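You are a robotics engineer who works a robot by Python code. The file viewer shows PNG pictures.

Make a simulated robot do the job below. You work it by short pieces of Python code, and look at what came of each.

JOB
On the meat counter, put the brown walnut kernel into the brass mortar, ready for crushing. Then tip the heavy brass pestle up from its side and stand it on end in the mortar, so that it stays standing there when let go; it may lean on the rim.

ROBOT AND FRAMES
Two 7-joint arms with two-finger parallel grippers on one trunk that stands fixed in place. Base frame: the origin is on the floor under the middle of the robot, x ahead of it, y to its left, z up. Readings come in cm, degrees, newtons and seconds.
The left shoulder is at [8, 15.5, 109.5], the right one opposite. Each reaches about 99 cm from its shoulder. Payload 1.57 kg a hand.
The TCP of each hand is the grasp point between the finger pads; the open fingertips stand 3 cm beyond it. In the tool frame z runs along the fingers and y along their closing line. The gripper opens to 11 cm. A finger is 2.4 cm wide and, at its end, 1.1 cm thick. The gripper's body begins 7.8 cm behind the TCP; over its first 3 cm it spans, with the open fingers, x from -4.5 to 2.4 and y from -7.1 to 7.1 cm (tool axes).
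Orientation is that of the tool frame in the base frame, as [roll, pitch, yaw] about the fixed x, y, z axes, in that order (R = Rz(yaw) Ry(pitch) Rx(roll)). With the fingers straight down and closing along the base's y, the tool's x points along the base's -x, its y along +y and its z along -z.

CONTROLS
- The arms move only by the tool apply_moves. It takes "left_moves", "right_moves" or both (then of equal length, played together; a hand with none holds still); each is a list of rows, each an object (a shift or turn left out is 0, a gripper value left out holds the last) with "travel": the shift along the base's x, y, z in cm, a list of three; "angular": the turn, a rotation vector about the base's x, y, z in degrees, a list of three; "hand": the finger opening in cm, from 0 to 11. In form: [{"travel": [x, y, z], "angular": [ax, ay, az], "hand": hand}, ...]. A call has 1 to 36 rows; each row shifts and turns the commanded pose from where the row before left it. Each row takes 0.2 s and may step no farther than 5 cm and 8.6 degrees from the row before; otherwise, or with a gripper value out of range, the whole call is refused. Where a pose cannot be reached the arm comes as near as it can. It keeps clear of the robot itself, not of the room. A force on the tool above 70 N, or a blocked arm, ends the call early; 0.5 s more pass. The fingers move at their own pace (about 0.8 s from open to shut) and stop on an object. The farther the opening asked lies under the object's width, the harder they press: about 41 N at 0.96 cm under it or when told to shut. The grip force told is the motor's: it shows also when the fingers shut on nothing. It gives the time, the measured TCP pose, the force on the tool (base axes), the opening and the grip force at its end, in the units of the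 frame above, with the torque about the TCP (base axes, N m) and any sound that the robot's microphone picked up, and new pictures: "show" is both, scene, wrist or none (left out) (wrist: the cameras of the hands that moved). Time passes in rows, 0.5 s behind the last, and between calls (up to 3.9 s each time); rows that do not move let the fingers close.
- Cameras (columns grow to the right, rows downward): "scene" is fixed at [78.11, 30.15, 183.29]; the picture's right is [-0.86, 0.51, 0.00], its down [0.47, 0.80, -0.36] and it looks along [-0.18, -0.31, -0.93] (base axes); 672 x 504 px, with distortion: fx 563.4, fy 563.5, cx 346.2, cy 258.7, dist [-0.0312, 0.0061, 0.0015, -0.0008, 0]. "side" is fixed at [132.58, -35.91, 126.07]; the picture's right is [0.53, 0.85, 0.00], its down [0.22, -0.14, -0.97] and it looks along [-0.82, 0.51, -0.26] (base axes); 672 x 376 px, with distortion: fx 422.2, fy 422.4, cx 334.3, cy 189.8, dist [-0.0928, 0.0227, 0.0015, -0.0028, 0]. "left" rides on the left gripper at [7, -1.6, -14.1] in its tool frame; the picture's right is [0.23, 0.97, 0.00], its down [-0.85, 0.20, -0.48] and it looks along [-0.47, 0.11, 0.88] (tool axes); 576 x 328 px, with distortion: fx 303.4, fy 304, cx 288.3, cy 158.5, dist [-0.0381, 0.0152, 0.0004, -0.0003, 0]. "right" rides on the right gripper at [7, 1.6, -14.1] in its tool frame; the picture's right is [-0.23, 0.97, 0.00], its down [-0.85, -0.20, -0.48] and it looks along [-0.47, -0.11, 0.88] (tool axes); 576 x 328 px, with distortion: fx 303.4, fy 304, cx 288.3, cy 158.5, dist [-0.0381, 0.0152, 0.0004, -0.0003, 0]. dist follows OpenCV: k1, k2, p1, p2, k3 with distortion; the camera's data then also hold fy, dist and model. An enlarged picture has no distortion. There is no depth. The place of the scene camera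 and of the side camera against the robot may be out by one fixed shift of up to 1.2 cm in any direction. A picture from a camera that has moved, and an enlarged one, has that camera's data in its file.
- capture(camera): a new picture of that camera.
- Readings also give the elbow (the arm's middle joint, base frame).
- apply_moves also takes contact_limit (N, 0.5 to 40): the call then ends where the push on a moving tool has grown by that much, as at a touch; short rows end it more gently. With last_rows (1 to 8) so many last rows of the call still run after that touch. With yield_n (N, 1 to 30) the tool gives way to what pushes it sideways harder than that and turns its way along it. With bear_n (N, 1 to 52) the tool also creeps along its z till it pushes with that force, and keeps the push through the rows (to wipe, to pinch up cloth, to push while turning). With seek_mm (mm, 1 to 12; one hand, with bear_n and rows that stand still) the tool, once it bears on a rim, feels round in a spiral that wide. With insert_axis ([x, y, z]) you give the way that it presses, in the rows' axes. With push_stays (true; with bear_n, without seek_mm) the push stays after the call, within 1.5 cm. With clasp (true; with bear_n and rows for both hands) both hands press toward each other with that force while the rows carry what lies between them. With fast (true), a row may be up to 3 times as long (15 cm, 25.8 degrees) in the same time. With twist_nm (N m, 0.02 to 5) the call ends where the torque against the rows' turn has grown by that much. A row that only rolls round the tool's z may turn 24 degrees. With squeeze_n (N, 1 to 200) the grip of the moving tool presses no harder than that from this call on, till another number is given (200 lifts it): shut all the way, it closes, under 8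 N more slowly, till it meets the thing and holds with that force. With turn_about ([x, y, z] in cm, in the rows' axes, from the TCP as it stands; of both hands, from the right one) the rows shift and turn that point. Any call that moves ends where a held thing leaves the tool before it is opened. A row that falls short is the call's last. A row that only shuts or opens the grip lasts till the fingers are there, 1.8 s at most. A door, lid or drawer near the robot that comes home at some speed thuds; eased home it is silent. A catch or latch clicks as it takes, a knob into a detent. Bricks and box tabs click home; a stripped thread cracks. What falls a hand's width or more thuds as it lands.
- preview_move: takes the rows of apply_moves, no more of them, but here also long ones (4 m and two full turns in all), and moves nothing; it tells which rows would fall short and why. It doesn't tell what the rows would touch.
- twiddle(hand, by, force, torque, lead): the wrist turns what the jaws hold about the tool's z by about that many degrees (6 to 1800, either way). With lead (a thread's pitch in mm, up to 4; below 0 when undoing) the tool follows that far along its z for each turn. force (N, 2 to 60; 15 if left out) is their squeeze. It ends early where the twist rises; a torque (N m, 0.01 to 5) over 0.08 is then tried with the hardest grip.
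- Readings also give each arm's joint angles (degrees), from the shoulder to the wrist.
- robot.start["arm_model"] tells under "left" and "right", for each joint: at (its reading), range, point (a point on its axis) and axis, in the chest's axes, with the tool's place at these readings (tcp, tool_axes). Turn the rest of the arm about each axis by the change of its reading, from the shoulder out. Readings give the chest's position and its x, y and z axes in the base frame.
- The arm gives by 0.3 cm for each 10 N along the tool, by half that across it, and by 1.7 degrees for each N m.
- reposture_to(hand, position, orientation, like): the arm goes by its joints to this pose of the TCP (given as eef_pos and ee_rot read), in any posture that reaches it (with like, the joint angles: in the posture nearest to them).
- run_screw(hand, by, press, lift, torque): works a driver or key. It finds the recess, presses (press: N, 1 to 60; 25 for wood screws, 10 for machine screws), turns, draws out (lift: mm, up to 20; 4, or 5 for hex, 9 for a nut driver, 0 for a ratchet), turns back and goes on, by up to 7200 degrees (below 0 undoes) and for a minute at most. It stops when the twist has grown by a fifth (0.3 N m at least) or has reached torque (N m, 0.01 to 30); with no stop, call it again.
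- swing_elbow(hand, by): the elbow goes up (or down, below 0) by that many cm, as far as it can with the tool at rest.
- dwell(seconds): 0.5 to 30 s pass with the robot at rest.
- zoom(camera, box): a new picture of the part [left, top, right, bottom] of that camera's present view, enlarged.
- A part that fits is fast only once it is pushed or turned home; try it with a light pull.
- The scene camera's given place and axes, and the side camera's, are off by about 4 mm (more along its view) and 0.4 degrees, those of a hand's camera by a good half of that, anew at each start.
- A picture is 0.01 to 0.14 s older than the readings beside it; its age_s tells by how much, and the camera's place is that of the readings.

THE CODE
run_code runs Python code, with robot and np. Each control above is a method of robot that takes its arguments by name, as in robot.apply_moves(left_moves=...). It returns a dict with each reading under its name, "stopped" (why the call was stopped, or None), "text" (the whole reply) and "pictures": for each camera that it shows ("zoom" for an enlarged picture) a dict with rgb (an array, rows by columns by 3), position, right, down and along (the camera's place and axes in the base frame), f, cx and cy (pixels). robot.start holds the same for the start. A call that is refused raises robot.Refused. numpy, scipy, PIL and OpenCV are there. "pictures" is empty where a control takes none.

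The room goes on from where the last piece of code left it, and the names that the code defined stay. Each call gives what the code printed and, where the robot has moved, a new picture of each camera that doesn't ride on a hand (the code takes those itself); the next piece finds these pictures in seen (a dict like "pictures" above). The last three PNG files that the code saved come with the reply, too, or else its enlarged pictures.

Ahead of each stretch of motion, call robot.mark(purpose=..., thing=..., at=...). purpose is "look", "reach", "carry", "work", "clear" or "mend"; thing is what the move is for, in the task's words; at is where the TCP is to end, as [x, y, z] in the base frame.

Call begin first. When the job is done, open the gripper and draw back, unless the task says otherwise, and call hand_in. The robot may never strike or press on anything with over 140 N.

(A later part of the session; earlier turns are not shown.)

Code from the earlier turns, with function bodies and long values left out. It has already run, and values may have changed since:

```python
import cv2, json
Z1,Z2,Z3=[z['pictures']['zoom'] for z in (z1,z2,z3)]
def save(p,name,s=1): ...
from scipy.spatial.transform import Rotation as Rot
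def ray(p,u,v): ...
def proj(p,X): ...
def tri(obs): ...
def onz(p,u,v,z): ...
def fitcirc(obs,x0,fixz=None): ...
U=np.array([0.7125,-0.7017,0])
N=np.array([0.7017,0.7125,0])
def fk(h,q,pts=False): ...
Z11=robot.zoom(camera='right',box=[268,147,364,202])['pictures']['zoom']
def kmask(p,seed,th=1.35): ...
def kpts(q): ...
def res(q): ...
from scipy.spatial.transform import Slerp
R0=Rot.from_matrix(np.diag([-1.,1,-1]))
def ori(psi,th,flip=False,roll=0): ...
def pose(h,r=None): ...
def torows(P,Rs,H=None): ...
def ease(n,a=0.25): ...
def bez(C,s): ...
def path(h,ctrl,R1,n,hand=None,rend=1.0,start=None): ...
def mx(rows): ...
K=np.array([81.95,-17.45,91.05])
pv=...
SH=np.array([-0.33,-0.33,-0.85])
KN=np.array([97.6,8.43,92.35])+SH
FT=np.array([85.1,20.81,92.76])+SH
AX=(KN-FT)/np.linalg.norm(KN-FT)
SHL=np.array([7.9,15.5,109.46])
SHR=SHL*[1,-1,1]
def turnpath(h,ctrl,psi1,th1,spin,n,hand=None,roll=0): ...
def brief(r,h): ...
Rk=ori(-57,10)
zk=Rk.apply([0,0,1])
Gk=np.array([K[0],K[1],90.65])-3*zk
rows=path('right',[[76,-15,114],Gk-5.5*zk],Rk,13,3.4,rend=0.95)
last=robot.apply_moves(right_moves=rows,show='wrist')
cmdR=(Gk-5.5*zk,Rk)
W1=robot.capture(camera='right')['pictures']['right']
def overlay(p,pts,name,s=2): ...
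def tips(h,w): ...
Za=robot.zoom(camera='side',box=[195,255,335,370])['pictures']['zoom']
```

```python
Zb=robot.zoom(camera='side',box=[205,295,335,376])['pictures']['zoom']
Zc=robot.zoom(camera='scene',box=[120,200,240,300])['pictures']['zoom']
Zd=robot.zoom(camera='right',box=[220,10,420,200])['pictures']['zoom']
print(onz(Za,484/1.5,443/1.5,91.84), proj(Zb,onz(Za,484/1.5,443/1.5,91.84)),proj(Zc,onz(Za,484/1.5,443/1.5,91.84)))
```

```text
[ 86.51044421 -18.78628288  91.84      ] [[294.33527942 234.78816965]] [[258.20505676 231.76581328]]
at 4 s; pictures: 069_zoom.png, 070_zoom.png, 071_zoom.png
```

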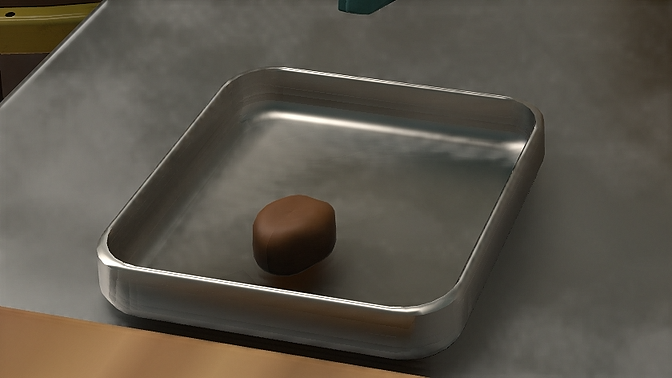

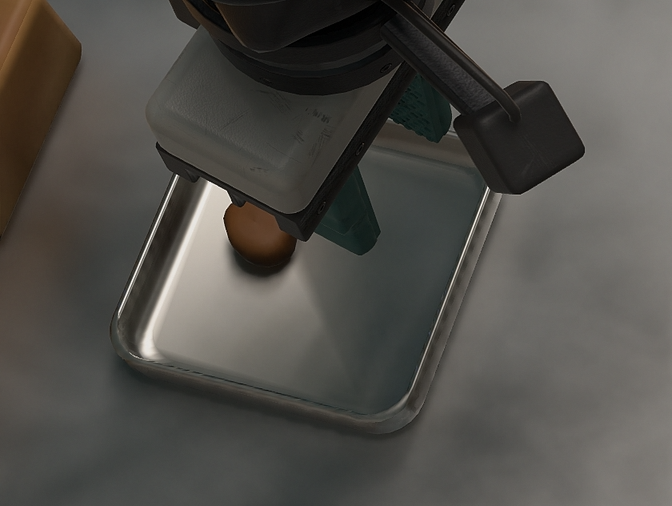

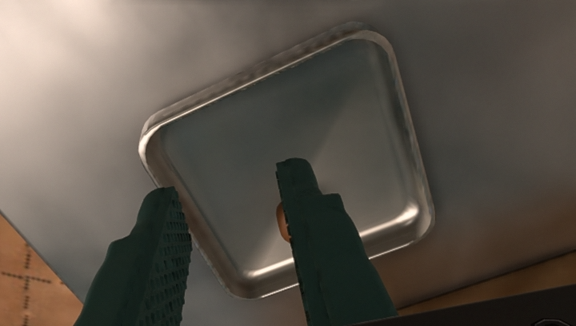

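```python
Kf=tri([(Zb,294,235),(Zc,259.5,231)]);print(Kf)
rimpts=[(116,313),(140,255),(170,183),(203,108),(222,89),(245,83),(300,95),(380,115),(465,136),(488,148),(496,172),(470,245),(440,325),(414,393),(398,411),(375,416),(300,401),(220,382),(140,363),(118,351),(111,330)]
RP=np.array([onz(Z3,*a,92.5) for a in rimpts])
overlay(Zb,RP,'a.png',1.5)
overlay(Zd,np.vstack([RP+SH,Kf[0]+SH]),'b.png',2)
overlay(Z11,np.vstack([RP+SH,np.array([82.26,-17.07,91.84])+SH]),'c.png',2)
```

```text
(array([ 86.47, -18.8 ,  91.82]), [0.01, 0.01])
at 4 s; pictures: a.png, b.png, c.png
```

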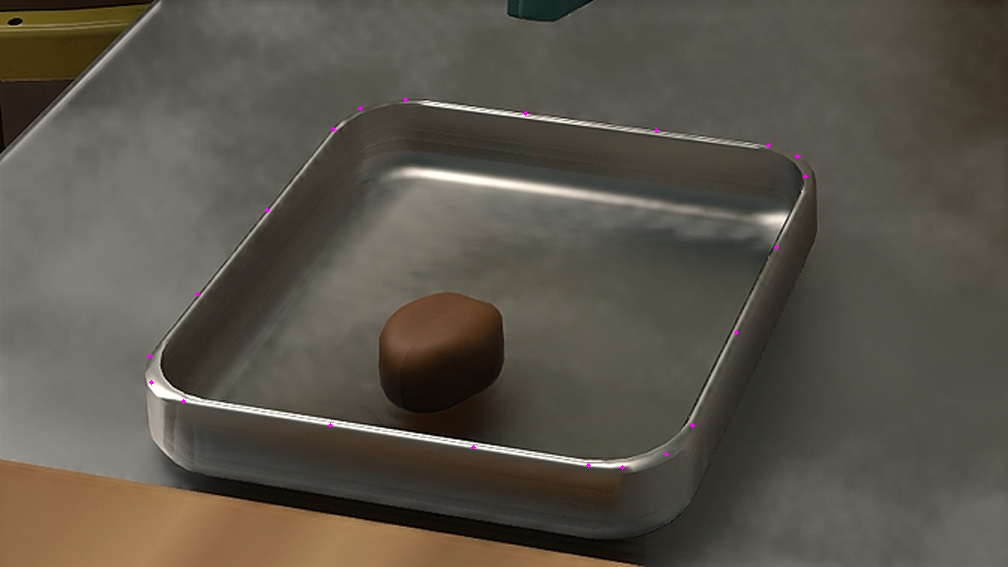

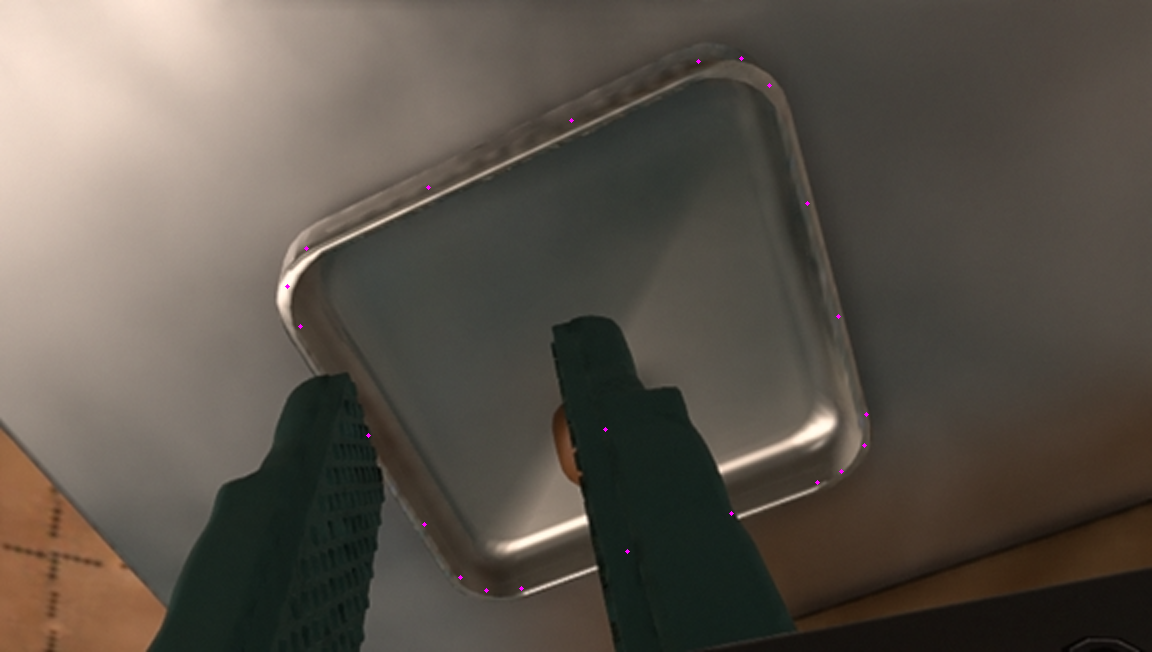

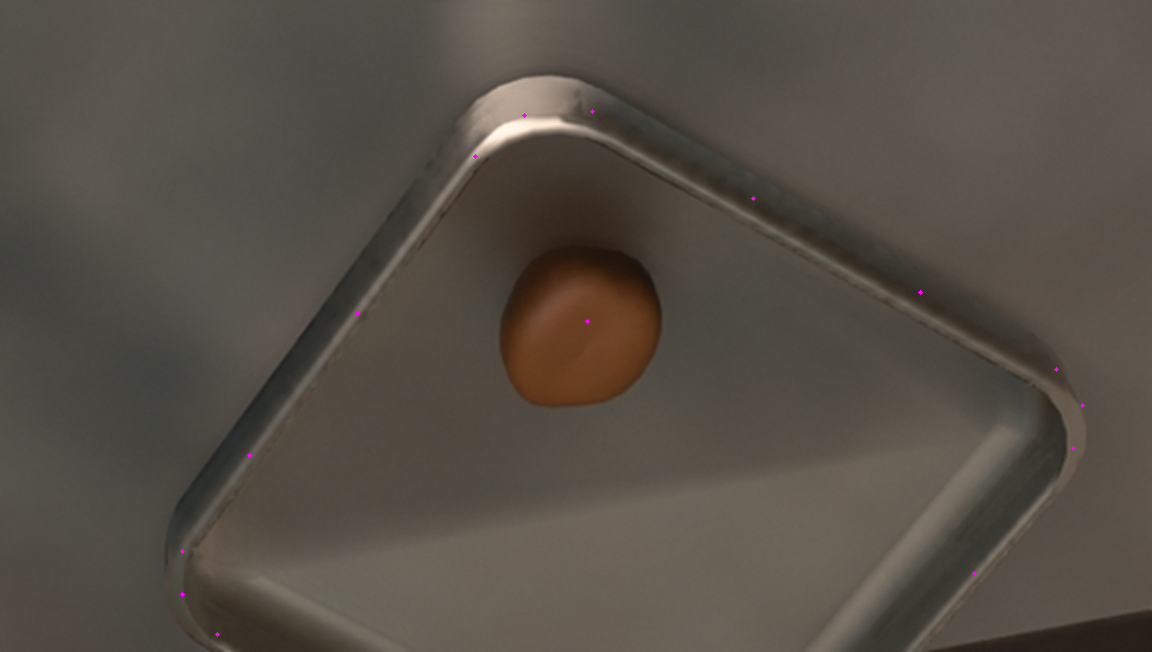

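```python
K=np.array([86.1,-19.25,91.05])
Rk=ori(-51,18);zk=Rk.apply([0,0,1]);Gk=np.array([K[0],K[1],90.72])-3*zk+np.array([.05,-.05,0])
robot.mark(purpose='reach',thing='walnut kernel',at=[float(x) for x in Gk])
rows=path('right',[Gk-4.5*zk,Gk-2.2*zk],Rk,5,3.9,rend=0.9);print(mx(rows),robot.preview_move(right_moves=rows+[{'travel':list(2.2*zk)}])['text'])
last=robot.apply_moves(right_moves=rows);brief(last,'right');print(Gk-2.2*zk)
W2=robot.zoom(camera='right',box=[200,50,380,180])['pictures']['zoom']
overlay(W2,[K]+tips('right',last['right_grip_width']),'w.png')
Za=robot.zoom(camera='side',box=[205,295,335,376])['pictures']['zoom']
overlay(Za,np.array([K]+tips('right',last['right_grip_width']))-SH,'s.png',1.5)
```

```text
(np.float64(1.55), np.float64(2.8)) every row is in reach
{'stopped': None, 'clock': 5.4, 'right_eef_pos': [85.2, -18.03, 95.69], 'right_ee_rot': [179.8, 18.1, 128.8], 'right_ft_force': [-0.6, 0.5, -0.8], 'right_torque': [0.03, 0.0, 0.0], 'right_grip_width': 3.92, 'right_finger_force': 0.0, 'right_joint angles': [-8.6, 66.6, -16.5, 36.0, -9.1, 67.7, 56.2], 'right_elbow': [45.38, -13.15, 122.54], "right joints allow a turn about the tool's z of": [120.0, -240.0]}
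[ 85.13875238 -18.05121319  95.66549388]
at 5 s; pictures: scene, side, w.png, s.png
```

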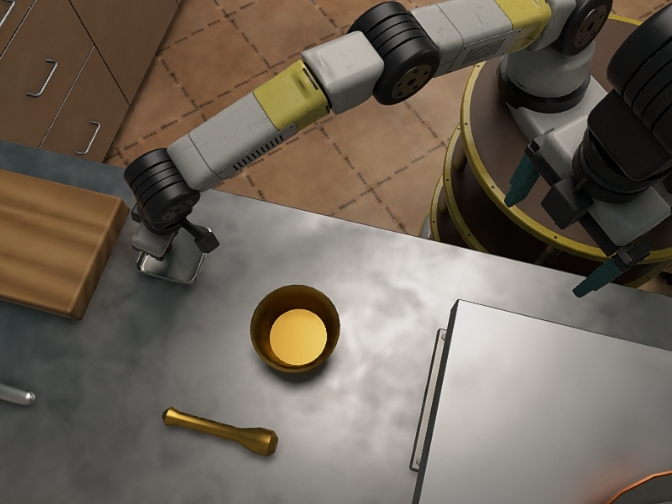

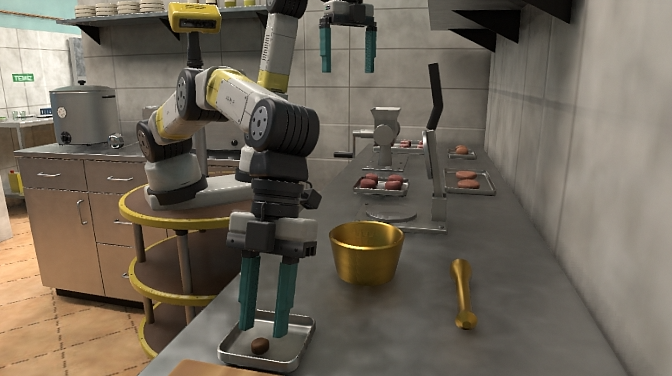

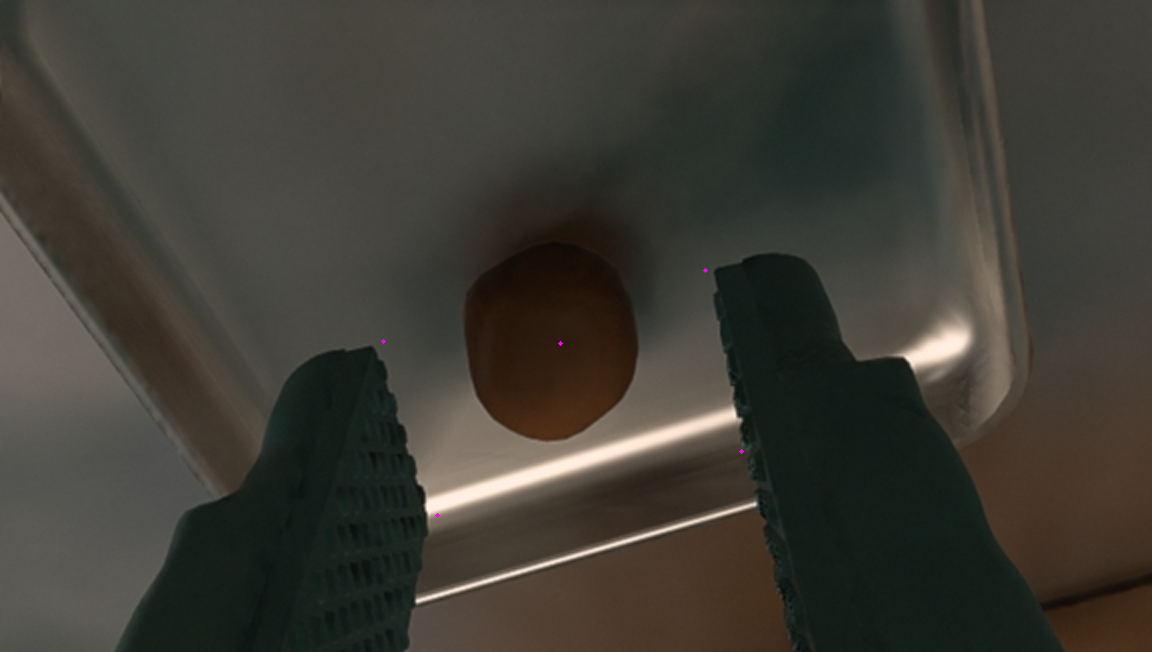

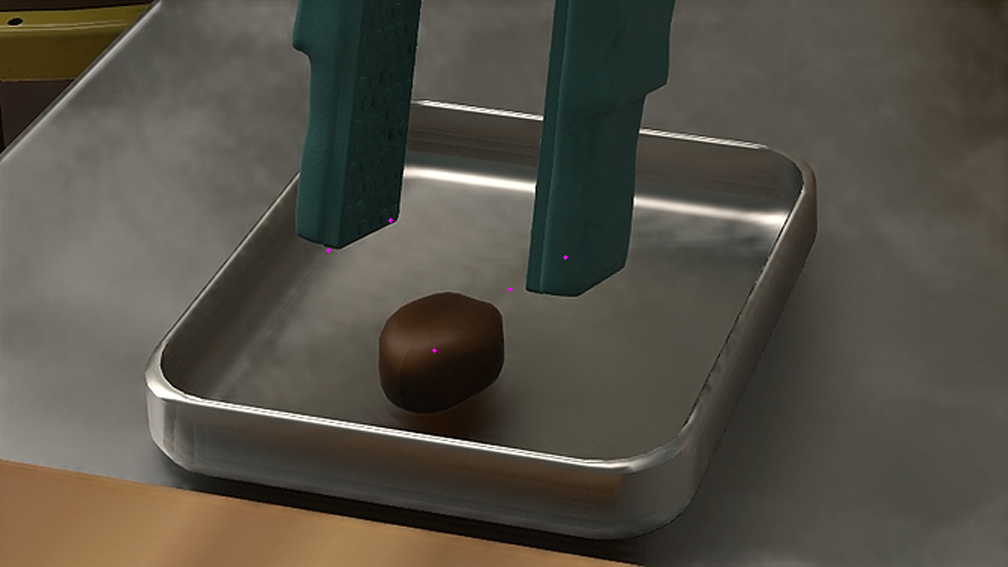

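```python
Gk=Gk+np.array([-.1,-.08,0])
rows=path('right',[Gk],Rk,5)
last=robot.apply_moves(right_moves=rows,contact_limit=4);brief(last,'right');print(Gk)
if last['stopped'] is None:
    last=robot.apply_moves(right_moves=[{'hand':0}],squeeze_n=8);print(last['text'])
W2=robot.zoom(camera='right',box=[200,50,380,180])['pictures']['zoom']
Za=robot.zoom(camera='side',box=[205,295,335,376])['pictures']['zoom']
Zm=robot.zoom(camera='scene',box=[130,270,360,480])['pictures']['zoom']
```

```text
{'stopped': None, 'clock': 6.8, 'right_eef_pos': [85.51, -18.86, 93.54], 'right_ee_rot': [179.8, 18.1, 128.8], 'right_ft_force': [0.0, 0.1, 0.0], 'right_torque': [0.01, 0.01, 0.03], 'right_grip_width': 3.92, 'right_finger_force': 0.1, 'right_joint angles': [-7.7, 68.2, -16.4, 36.0, -9.0, 65.9, 56.0], 'right_elbow': [45.65, -13.6, 121.43], "right joints allow a turn about the tool's z of": [120.0, -240.0]}
[ 85.46658791 -18.65954607  93.57316955]
clock: 8.8
left_eef_pos: [47.0, 20.67, 129.44]
left_ee_rot: [-179.9, 0.0, 180.0]
left_ft_force: [-0.5, 0.3, 1.1]
left_mean force: [-0.04, -0.11, 0.06]
left_torque: [-0.01, 0.0, 0.01]
left_grip_width: 11.0
left_finger_force: 0.1
left_joint angles: [-4.9, 0.3, -1.7, 87.0, -9.2, 93.2, 2.8]
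left_elbow: [12.11, 21.59, 148.13]
right_eef_pos: [85.42, -18.66, 93.56]
right_ee_rot: [-179.7, 17.9, 129.0]
right_ft_force: [-0.8, -0.3, 0.3]
right_mean force: [0.11, 0.04, 0.14]
right_torque: [-0.02, 0.0, 0.02]
right_grip_width: 2.17
right_finger_force: 10.1
right_joint angles: [-7.5, 68.6, -16.4, 35.1, -9.0, 66.8, 55.8]
right_elbow: [45.99, -13.42, 120.88]
right joints allow a turn about the tool's z of: [120.0, -240.0]
chest position: [8.46, 0.11, 109.5]
chest axes: [[1.0, 0.0, -0.0035], [0.0, 1.0, -0.0003], [0.0035, 0.0003, 1.0]]
at 9 s; pictures: scene, side, 079_zoom.png, 080_zoom.png, 081_zoom.png
```

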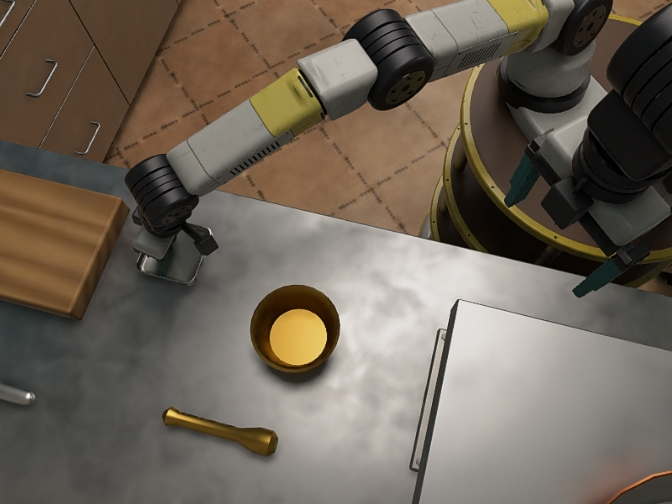

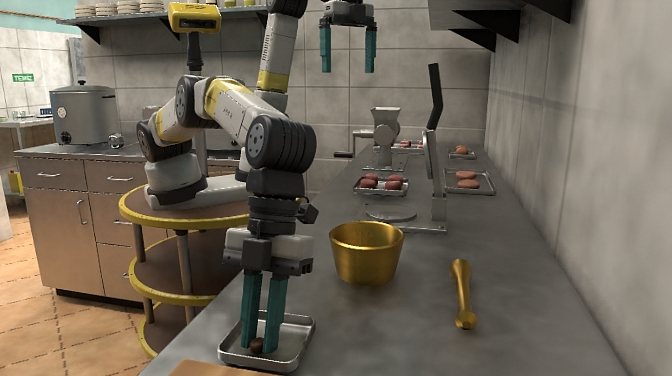

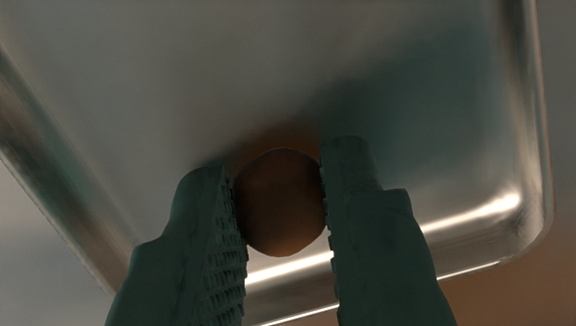

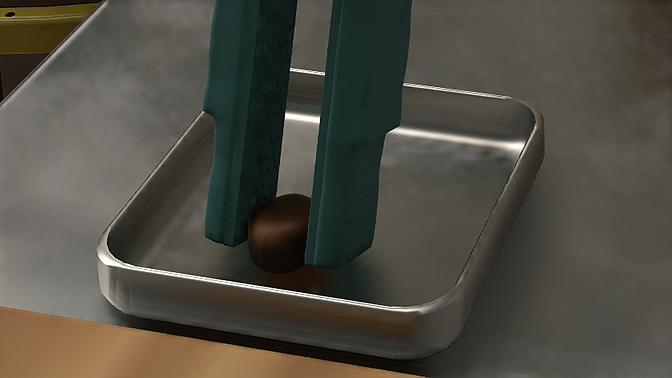

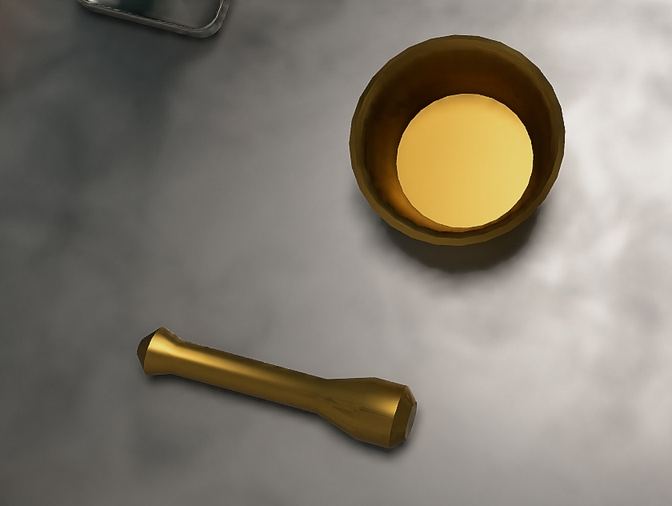

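```python
M=np.array([73.65,7.2,91.3])
hd=np.array([np.cos(np.radians(-51)),np.sin(np.radians(-51)),0])
off=pose('right')[0]-np.array([86.1,-19.3,90.2])
Gm=M+2.2*hd+off
robot.mark(purpose='carry',thing='walnut kernel',at=[float(x) for x in Gm])
p0=pose('right')[0];Pm=Gm+np.array([0,0,5.5])-0.8*hd
ctrl=[p0+[-1,1.5,12],Pm+[1,-4,10],Pm+[0,0,7],Pm]
rows=path('right',ctrl,Rk,15);print(mx(rows))
PP=bez([p0]+ctrl,ease(15))-off;print(np.c_[np.linalg.norm(PP[:,:2]-M[:2],axis=1),PP[:,2]].round(1).tolist())
pv=robot.preview_move(right_moves=rows)['text'];print(pv)
if pv.startswith('every'):
    last=robot.apply_moves(right_moves=rows);brief(last,'right');print(Pm)
W3=robot.capture(camera='right')['pictures']['right']
def circ(c,r,n=36): a=np.linspace(0,2*np.pi,n,endpoint=False);return np.array(c)+r*np.stack([np.cos(a),np.sin(a),0*a],1)
overlay(W3,np.vstack([circ(M,4.68),circ([M[0],M[1],97.5],6.95)]),'w.png')
```

```text
(np.float64(3.33), np.float64(0.03))
[[29.3, 90.2], [29.2, 90.6], [28.9, 91.9], [27.9, 93.9], [26.0, 96.4], [23.4, 98.5], [20.6, 100.3], [17.6, 101.6], [14.4, 102.6], [11.1, 103.2], [7.8, 103.4], [4.5, 102.6], [2.2, 100.7], [1.5, 98.6], [1.4, 97.2], [1.4, 96.8]]
every row is in reach
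{'stopped': None, 'clock': 12.3, 'right_eef_pos': [73.81, 6.73, 100.22], 'right_ee_rot': [179.8, 17.8, 128.9], 'right_ft_force': [0.8, -0.8, -0.4], 'right_torque': [-0.06, 0.02, 0.03], 'right_grip_width': 2.17, 'right_finger_force': 10.0, 'right_joint angles': [-34.7, 55.6, -18.7, 58.7, -11.1, 66.0, 78.6], 'right_elbow': [36.85, -0.25, 131.53], "right joints allow a turn about the tool's z of": [100.0, -270.0]}
[ 73.85104855   6.75199565 100.16      ]
at 12 s; pictures: scene, side, w.png
```

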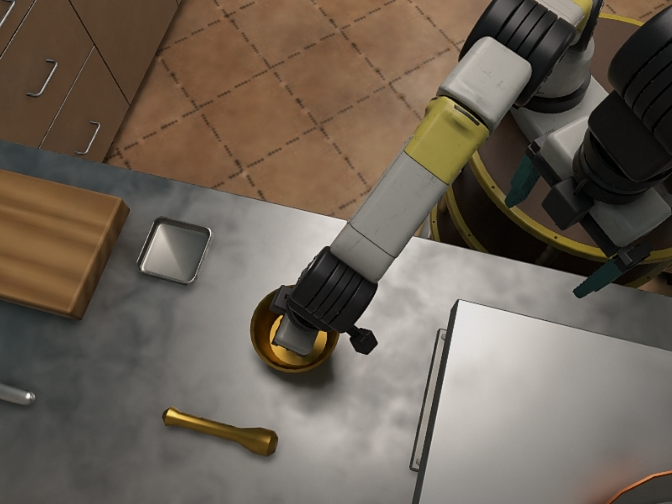

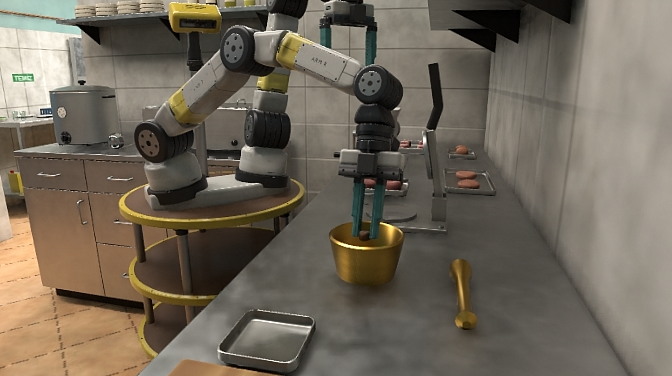

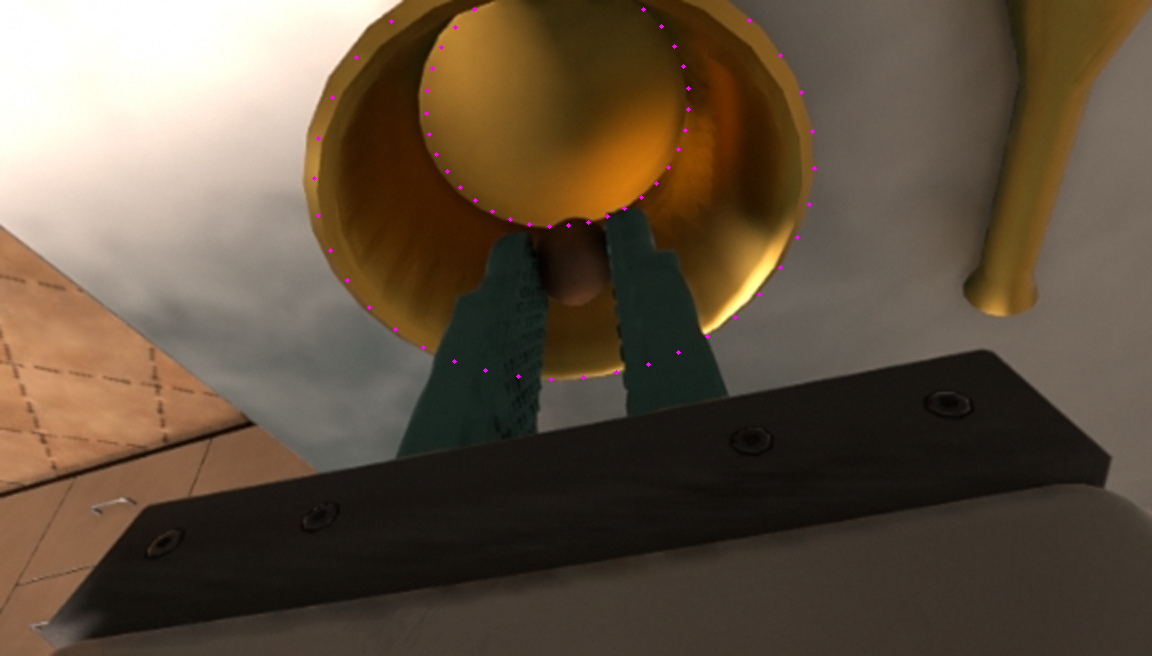

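```python
Wp=robot.zoom(camera='right',box=[420,0,576,170])['pictures']['zoom']
M=np.array([73.58,7.13,91.3])
Gm=M+2.25*hd+off
p0,r0=pose('right')
fr=np.array([0,.06,.15,.24,.33,.42,.51,.6,.69,.78,.86,.92,.96,.99,1.01,1.03])
P=p0+np.outer(fr,Gm-p0)
last=robot.apply_moves(right_moves=torows(P,[r0]*len(P)),contact_limit=2.5);brief(last,'right');print(Gm)
W4=robot.zoom(camera='right',box=[170,0,400,180])['pictures']['zoom']
```

```text
{'stopped': "stopped in row 15 (right hand): the force on the tool changed by as much as was asked; the commanded pose now lies on the row's line, as far along as the tool got", 'clock': 15.9, 'right_eef_pos': [74.51, 5.93, 94.73], 'right_ee_rot': [179.8, 17.8, 128.9], 'right_ft_force': [-0.5, -0.4, 0.1], 'right_torque': [0.0, 0.01, 0.01], 'right_grip_width': 2.17, 'right_finger_force': 10.3, 'right_joint angles': [-33.6, 59.1, -18.8, 61.2, -10.9, 60.0, 79.4], 'right_elbow': [38.31, 0.11, 129.12], "right joints allow a turn about the tool's z of": [100.0, -270.0]}
[74.31597088  6.02142159 94.66      ]
at 16 s; pictures: scene, side, 087_zoom.png, 089_zoom.png
```

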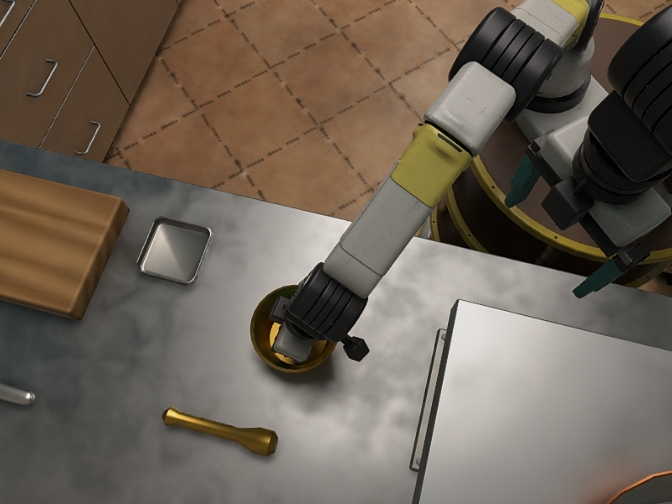

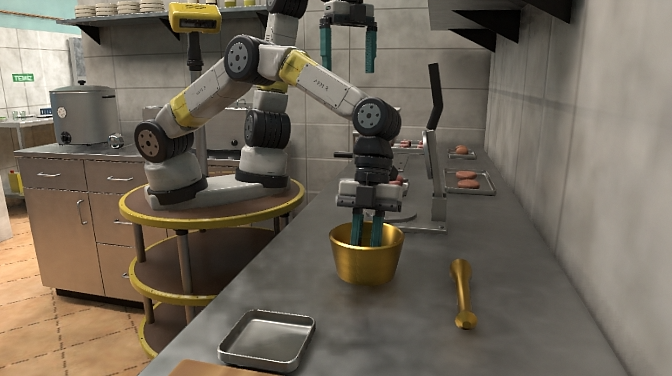

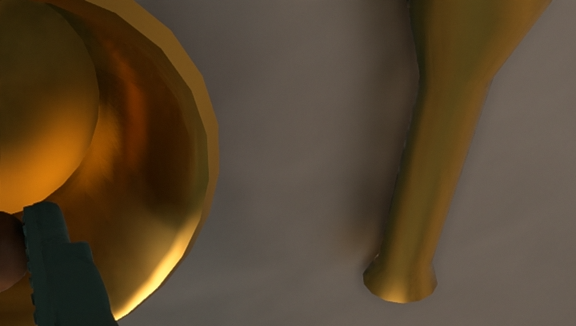

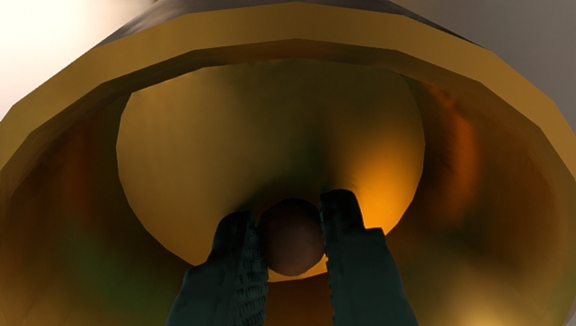

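```python
park=np.array([64,-15,112.])
robot.mark(purpose='clear',thing='walnut kernel',at=[float(x) for x in park])
p0,r0=pose('right')
ctrl=[p0-14*zk,p0-18*zk,p0-19*zk+[0,-4,0],park]
rows=path('right',ctrl,r0,14,3.0)
PP=bez([p0]+ctrl,ease(14))+3*zk;print(mx(rows),np.c_[np.linalg.norm(PP[:,:2]-M[:2],axis=1),PP[:,2]].round(1).tolist())
last=robot.apply_moves(right_moves=[{'hand':3.0}]);brief(last,'right')
if last['stopped'] is None and last['right_grip_width']>2.7:
    last=robot.apply_moves(right_moves=rows);print(last['text'])
Zm=robot.zoom(camera='scene',box=[230,275,360,385])['pictures']['zoom']
Z5b=robot.zoom(camera='scene',box=[150,385,295,475])['pictures']['zoom']
```

```text
(np.float64(3.78), np.float64(0.0)) [[2.4, 91.9], [2.3, 92.4], [1.8, 93.9], [1.0, 96.5], [0.2, 100.1], [1.1, 103.8], [2.1, 107.2], [4.9, 108.7], [8.5, 109.2], [12.2, 109.4], [16.0, 109.4], [19.7, 109.3], [22.4, 109.2], [24.0, 109.2], [24.6, 109.1]]
{'stopped': None, 'clock': 16.7, 'right_eef_pos': [74.45, 6.1, 94.63], 'right_ee_rot': [179.9, 17.8, 128.9], 'right_ft_force': [0.7, 0.7, -1.0], 'right_mean force': [-0.26, 0.14, 0.08], 'right_torque': [0.0, 0.03, 0.01], 'right_grip_width': 2.98, 'right_finger_force': 0.1, 'right_joint angles': [-33.6, 59.2, -18.8, 61.0, -10.9, 60.1, 79.5], 'right_elbow': [38.31, 0.11, 129.12], "right joints allow a turn about the tool's z of": [100.0, -270.0]}
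clock: 20.0
left_eef_pos: [47.13, 20.5, 129.53]
left_ee_rot: [-179.9, 0.0, 180.0]
left_ft_force: [0.9, 0.8, -0.2]
left_torque: [0.0, -0.01, 0.0]
left_grip_width: 11.0
left_finger_force: 0.1
left_joint angles: [-4.9, 0.4, -1.7, 86.8, -9.2, 93.2, 2.7]
left_elbow: [12.08, 21.65, 148.09]
right_eef_pos: [63.89, -14.86, 111.71]
right_ee_rot: [179.7, 17.7, 129.0]
right_ft_force: [0.0, 0.6, 0.1]
right_torque: [0.03, 0.05, 0.0]
right_grip_width: 2.98
right_finger_force: 0.2
right_joint angles: [-29.5, 23.9, -24.6, 91.5, -16.7, 58.8, 65.5]
right_elbow: [25.36, -13.11, 144.96]
right joints allow a turn about the tool's z of: [160.0, -250.0]
chest position: [8.24, 0.07, 109.58]
chest axes: [[1.0, 0.0, -0.0028], [0.0, 1.0, -0.0003], [0.0028, 0.0003, 1.0]]
at 20 s; pictures: scene, side, 093_zoom.png, 094_zoom.png
```

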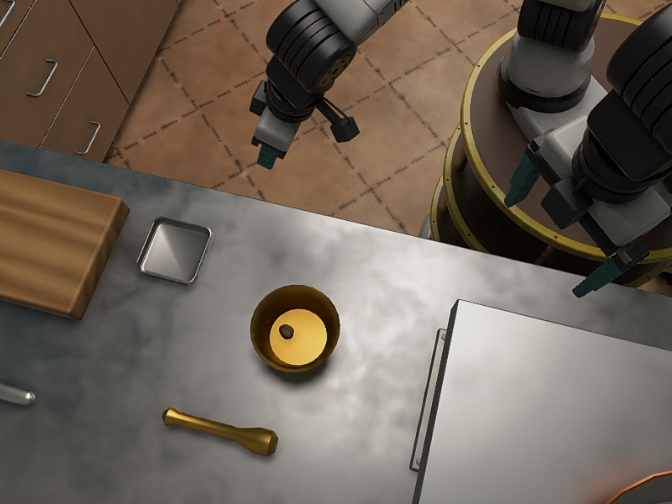

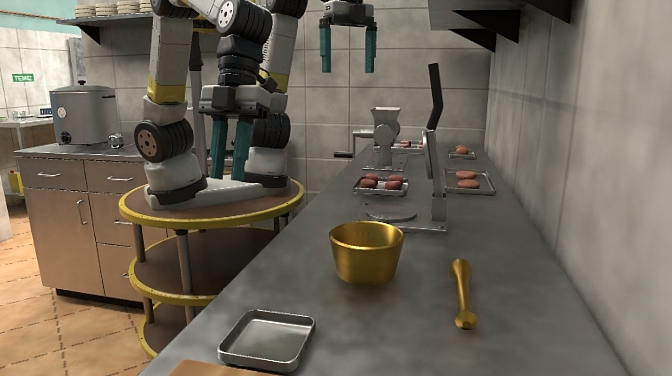

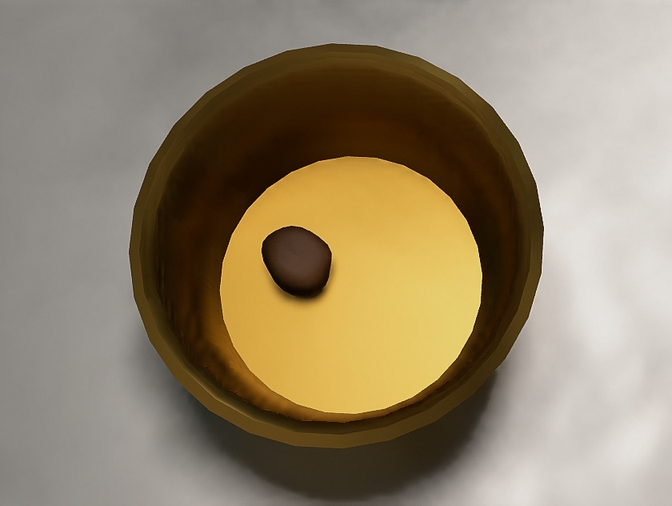

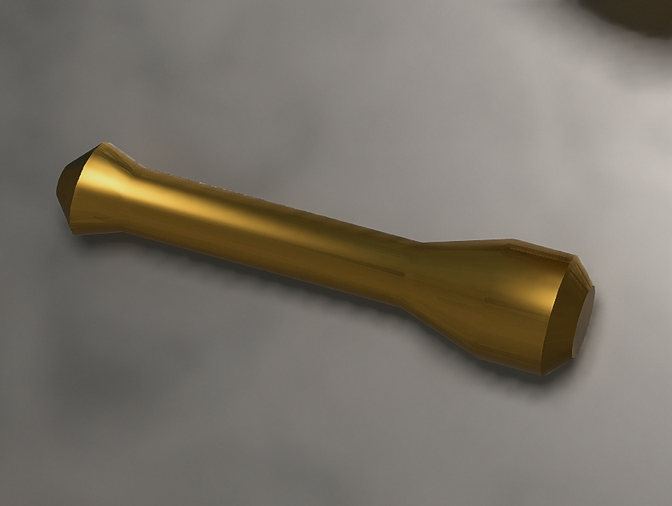

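```python
print('knob by hand cam',[onz(Wp,400,279,z).round(2) for z in (91.3,91.55,91.8)])
print('kernel',onz(Zm,297,261,93.1),'floor',onz(Zm,351,285,92.2))
SH=np.array([-0.39,-0.38,-0.82])
KN=np.array([97.6,8.43,92.35])+SH;print(KN)
Rg=ori(-38,52,True);zg=Rg.apply([0,0,1]);PIN=np.array([-0.25,0,2.05])
Gg=KN-Rg.apply(PIN);Pg=Gg-5*zg+[0,0,1.5]
ctrl=[[64,17,120],Pg-8*zg+[0,0,5],Pg]
n=24
rows=path('left',ctrl,Rg,n,5.5,rend=0.95);print(mx(rows),robot.preview_move(left_moves=rows+[{'travel':list(Gg-Pg)}])['text'])
p,r=pose('left')
for row in rows:
    p=p+row['travel'];r=Rot.from_rotvec(row['angular'],degrees=True)*r
    w=p-24.3*r.apply([0,0,1]);print(p.round(0),'wrist',w.round(0),'u,n',round(w@U),round(w@N),np.linalg.norm(w-SHL).round(1),'cam',(p+r.apply([7,-1.6,-14.1])).round(0))
```

```text
knob by hand cam [array([97.65,  8.15, 91.3 ]), array([97.29,  8.25, 91.55]), array([96.92,  8.36, 91.8 ])]
kernel [75.31175103  6.06491861 93.1       ] floor [74.02961539  7.57915524 92.2       ]
[97.21  8.05 91.53]
(np.float64(3.18), np.float64(8.53)) every row is in reach
[ 47.  20. 129.] wrist [ 47.  21. 154.] u,n 19 48 59.5 cam [ 40.  19. 144.]
[ 48.  20. 129.] wrist [ 48.  21. 153.] u,n 20 49 59.8 cam [ 41.  19. 143.]
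[ 49.  20. 128.] wrist [ 50.  21. 153.] u,n 20 50 60.3 cam [ 43.  19. 143.]
[ 51.  20. 127.] wrist [ 51.  22. 152.] u,n 21 52 60.9 cam [ 44.  18. 142.]
[ 53.  19. 126.] wrist [ 53.  23. 150.] u,n 22 54 61.7 cam [ 47.  18. 141.]
[ 55.  19. 125.] wrist [ 56.  24. 149.] u,n 23 56 62.6 cam [ 50.  18. 140.]
[ 58.  19. 123.] wrist [ 58.  25. 147.] u,n 24 59 63.6 cam [ 53.  18. 138.]
[ 61.  18. 122.] wrist [ 61.  26. 145.] u,n 25 61 64.5 cam [ 56.  18. 137.]
[ 64.  18. 120.] wrist [ 63.  27. 143.] u,n 26 63 65.3 cam [ 59.  18. 136.]
[ 66.  17. 119.] wrist [ 65.  28. 140.] u,n 26 65 66.0 cam [ 62.  18. 134.]
[ 69.  17. 117.] wrist [ 66.  29. 138.] u,n 27 67 66.5 cam [ 65.  18. 133.]
[ 72.  17. 115.] wrist [ 68.  29. 136.] u,n 28 69 67.0 cam [ 68.  18. 131.]
[ 74.  16. 114.] wrist [ 69.  30. 133.] u,n 29 70 67.4 cam [ 71.  18. 129.]
[ 77.  16. 112.] wrist [ 71.  30. 131.] u,n 30 71 67.8 cam [ 74.  18. 127.]
[ 80.  15. 110.] wrist [ 72.  29. 128.] u,n 30 71 68.0 cam [ 76.  18. 126.]
[ 82.  15. 108.] wrist [ 73.  29. 126.] u,n 32 72 68.3 cam [ 79.  18. 124.]
[ 85.  14. 107.] wrist [ 74.  28. 123.] u,n 33 72 68.5 cam [ 81.  18. 121.]
[ 87.  14. 105.] wrist [ 75.  27. 121.] u,n 34 72 68.8 cam [ 83.  18. 119.]
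[ 89.  13. 103.] wrist [ 76.  26. 118.] u,n 36 72 69.0 cam [ 85.  18. 117.]
[ 91.  13. 101.] wrist [ 76.  25. 116.] u,n 37 71 69.2 cam [ 86.  18. 115.]
[ 92.  12. 100.] wrist [ 77.  24. 114.] u,n 38 71 69.5 cam [ 87.  18. 114.]
[92. 12. 98.] wrist [ 77.  24. 113.] u,n 39 71 70.0 cam [ 88.  17. 113.]
[93. 11. 98.] wrist [ 78.  23. 113.] u,n 39 71 70.4 cam [ 88.  17. 112.]
[93. 11. 98.] wrist [ 78.  23. 113.] u,n 39 71 70.4 cam [ 89.  17. 112.]
at 20 s; pictures: scene, side
```

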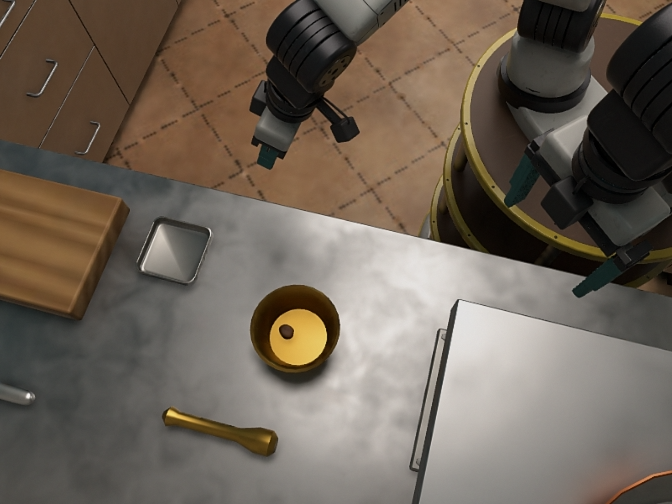

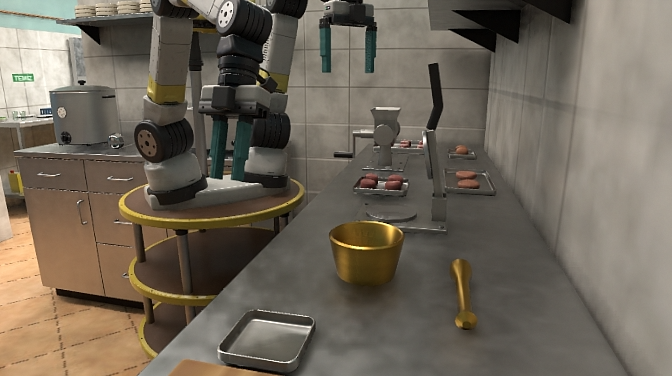

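```python
n=27;s=ease(n,0.2);p0,r0=pose('left');w0=p0-24.3*r0.apply([0,0,1]);w1=Pg-24.3*zg
Wl=bez([w0,[55,17,139],[74,17,124],w1],s)
Rs=[r0]+[ori(-38*t,52*t)*Rot.from_euler('z',-180*t,degrees=True) for t in s[1:]]
P=np.array([w+24.3*r.apply([0,0,1]) for w,r in zip(Wl,Rs)])
rows=torows(P,Rs,[5.5]*(n+1));print(mx(rows),robot.preview_move(left_moves=rows+[{'travel':list(Gg-Pg)}])['text'])
def dshelf(x): return np.linalg.norm([max(0,x@U-30.7),max(0,65.2-x@N),max(0,150-x[2])])
press=np.array([[59.4,36.7,129],[60.7,38,119],[59.5,36.8,114],[63.6,31.4,107],[67.5,34,91],[53,19,91]])
def dseg(a,b,X):
    t=np.clip((X-a)@(b-a)/((b-a)@(b-a)),0,1);return np.linalg.norm(a+np.outer(t,b-a)-X,axis=1).min()
for p,r,w in list(zip(P,Rs,Wl))[::2]+[(P[-1],Rs[-1],Wl[-1])]:
    e=(w+SHL)/2+[-3,3,12]
    print(p.round(0),'wrist',w.round(0),'shelf',dshelf(w).round(0),'press',dseg(e,w,press).round(0),np.linalg.norm(w-SHL).round(1),'cam',(p+r.apply([7,-1.6,-14.1])).round(0))
```

```text
(np.float64(3.06), np.float64(7.58)) every row is in reach
[ 47.  20. 130.] wrist [ 47.  21. 154.] shelf 17.0 press 32.0 59.4 cam [ 40.  19. 144.]
[ 48.  20. 129.] wrist [ 48.  20. 153.] shelf 17.0 press 31.0 59.1 cam [ 41.  18. 143.]
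[ 50.  20. 127.] wrist [ 49.  20. 151.] shelf 17.0 press 29.0 58.4 cam [ 43.  17. 140.]
[ 55.  19. 123.] wrist [ 51.  19. 147.] shelf 16.0 press 26.0 57.6 cam [ 47.  15. 136.]
[ 60.  18. 120.] wrist [ 54.  19. 143.] shelf 15.0 press 24.0 57.5 cam [ 52.  13. 132.]
[ 65.  17. 116.] wrist [ 57.  18. 140.] shelf 16.0 press 21.0 57.9 cam [ 57.  11. 129.]
[ 69.  16. 113.] wrist [ 61.  18. 136.] shelf 17.0 press 20.0 58.9 cam [ 62.  10. 126.]
[ 74.  14. 111.] wrist [ 64.  18. 132.] shelf 19.0 press 19.0 60.4 cam [ 68.  10. 124.]
[ 79.  13. 108.] wrist [ 67.  18. 129.] shelf 22.0 press 18.0 62.1 cam [ 73.   9. 122.]
[ 83.  12. 105.] wrist [ 70.  19. 125.] shelf 26.0 press 18.0 64.1 cam [ 77.  10. 120.]
[ 87.  12. 103.] wrist [ 73.  20. 121.] shelf 30.0 press 17.0 66.3 cam [ 82.  11. 118.]
[ 90.  11. 100.] wrist [ 76.  21. 117.] shelf 34.0 press 16.0 68.4 cam [ 85.  14. 115.]
[92. 11. 99.] wrist [ 77.  22. 114.] shelf 37.0 press 14.0 69.8 cam [ 88.  16. 113.]
[93. 11. 98.] wrist [ 78.  23. 113.] shelf 38.0 press 13.0 70.4 cam [ 88.  17. 112.]
[93. 11. 98.] wrist [ 78.  23. 113.] shelf 38.0 press 12.0 70.4 cam [ 89.  17. 112.]
at 20 s; pictures: scene, side
```

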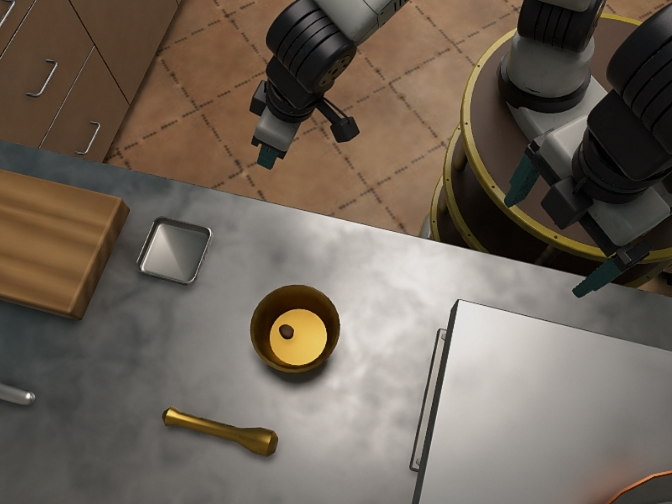

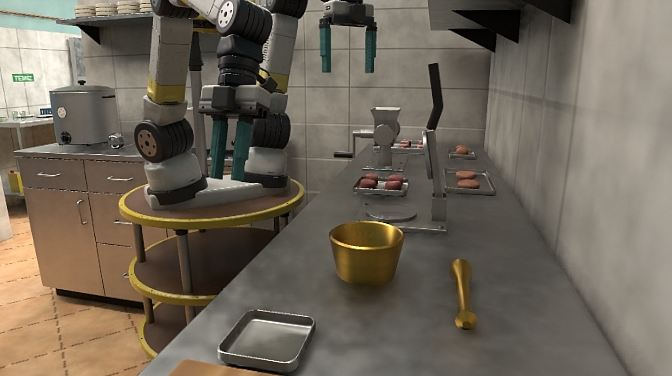

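```python
robot.mark(purpose='reach',thing='brass pestle',at=[float(x) for x in Gg])
last=robot.apply_moves(left_moves=rows);print(last['text']);print(Pg)
def ring(c,ax,r,n=16):
    a=np.cross(ax,[0.3,0.2,1]);a/=np.linalg.norm(a);b=np.cross(ax,a);t=np.linspace(0,2*np.pi,n,endpoint=False)
    return c+r*(np.outer(np.cos(t),a)+np.outer(np.sin(t),b))
L1=robot.zoom(camera='left',box=[170,20,410,200])['pictures']['zoom']
overlay(L1,np.vstack([ring(KN,AX,1.555),[KN],tips('left',last['left_grip_width'])]),'w.png')
Zs=robot.zoom(camera='side',box=[390,230,560,345])['pictures']['zoom']
overlay(Zs,np.vstack([ring(KN,AX,1.555),tips('left',last['left_grip_width'])])-SH,'s.png',1.5)
```

```text
clock: 26.3
left_eef_pos: [92.83, 11.29, 97.65]
left_ee_rot: [-179.9, -52.1, -38.3]
left_ft_force: [0.8, -1.3, -1.1]
left_torque: [-0.02, 0.0, 0.02]
left_grip_width: 5.49
left_finger_force: 0.1
left_joint angles: [7.8, 61.5, 4.9, 52.9, 43.2, 34.2, 101.8]
left_elbow: [43.88, 22.24, 124.02]
right_eef_pos: [63.88, -14.85, 111.74]
right_ee_rot: [179.7, 17.7, 129.0]
right_ft_force: [0.1, 0.4, 0.5]
right_torque: [0.02, 0.01, 0.02]
right_grip_width: 2.98
right_finger_force: 0.1
right_joint angles: [-29.7, 23.6, -24.7, 91.7, -16.8, 58.8, 65.6]
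right_elbow: [24.99, -12.72, 145.0]
left joints allow a turn about the tool's z of: [320.0, -80.0]
chest position: [8.29, 0.03, 109.36]
chest axes: [[1.0, 0.0, -0.004], [0.0, 1.0, -0.0003], [0.004, 0.0003, 1.0]]
[92.95351228 11.37553267 97.56741609]
at 26 s; pictures: scene, side, w.png, s.png
```

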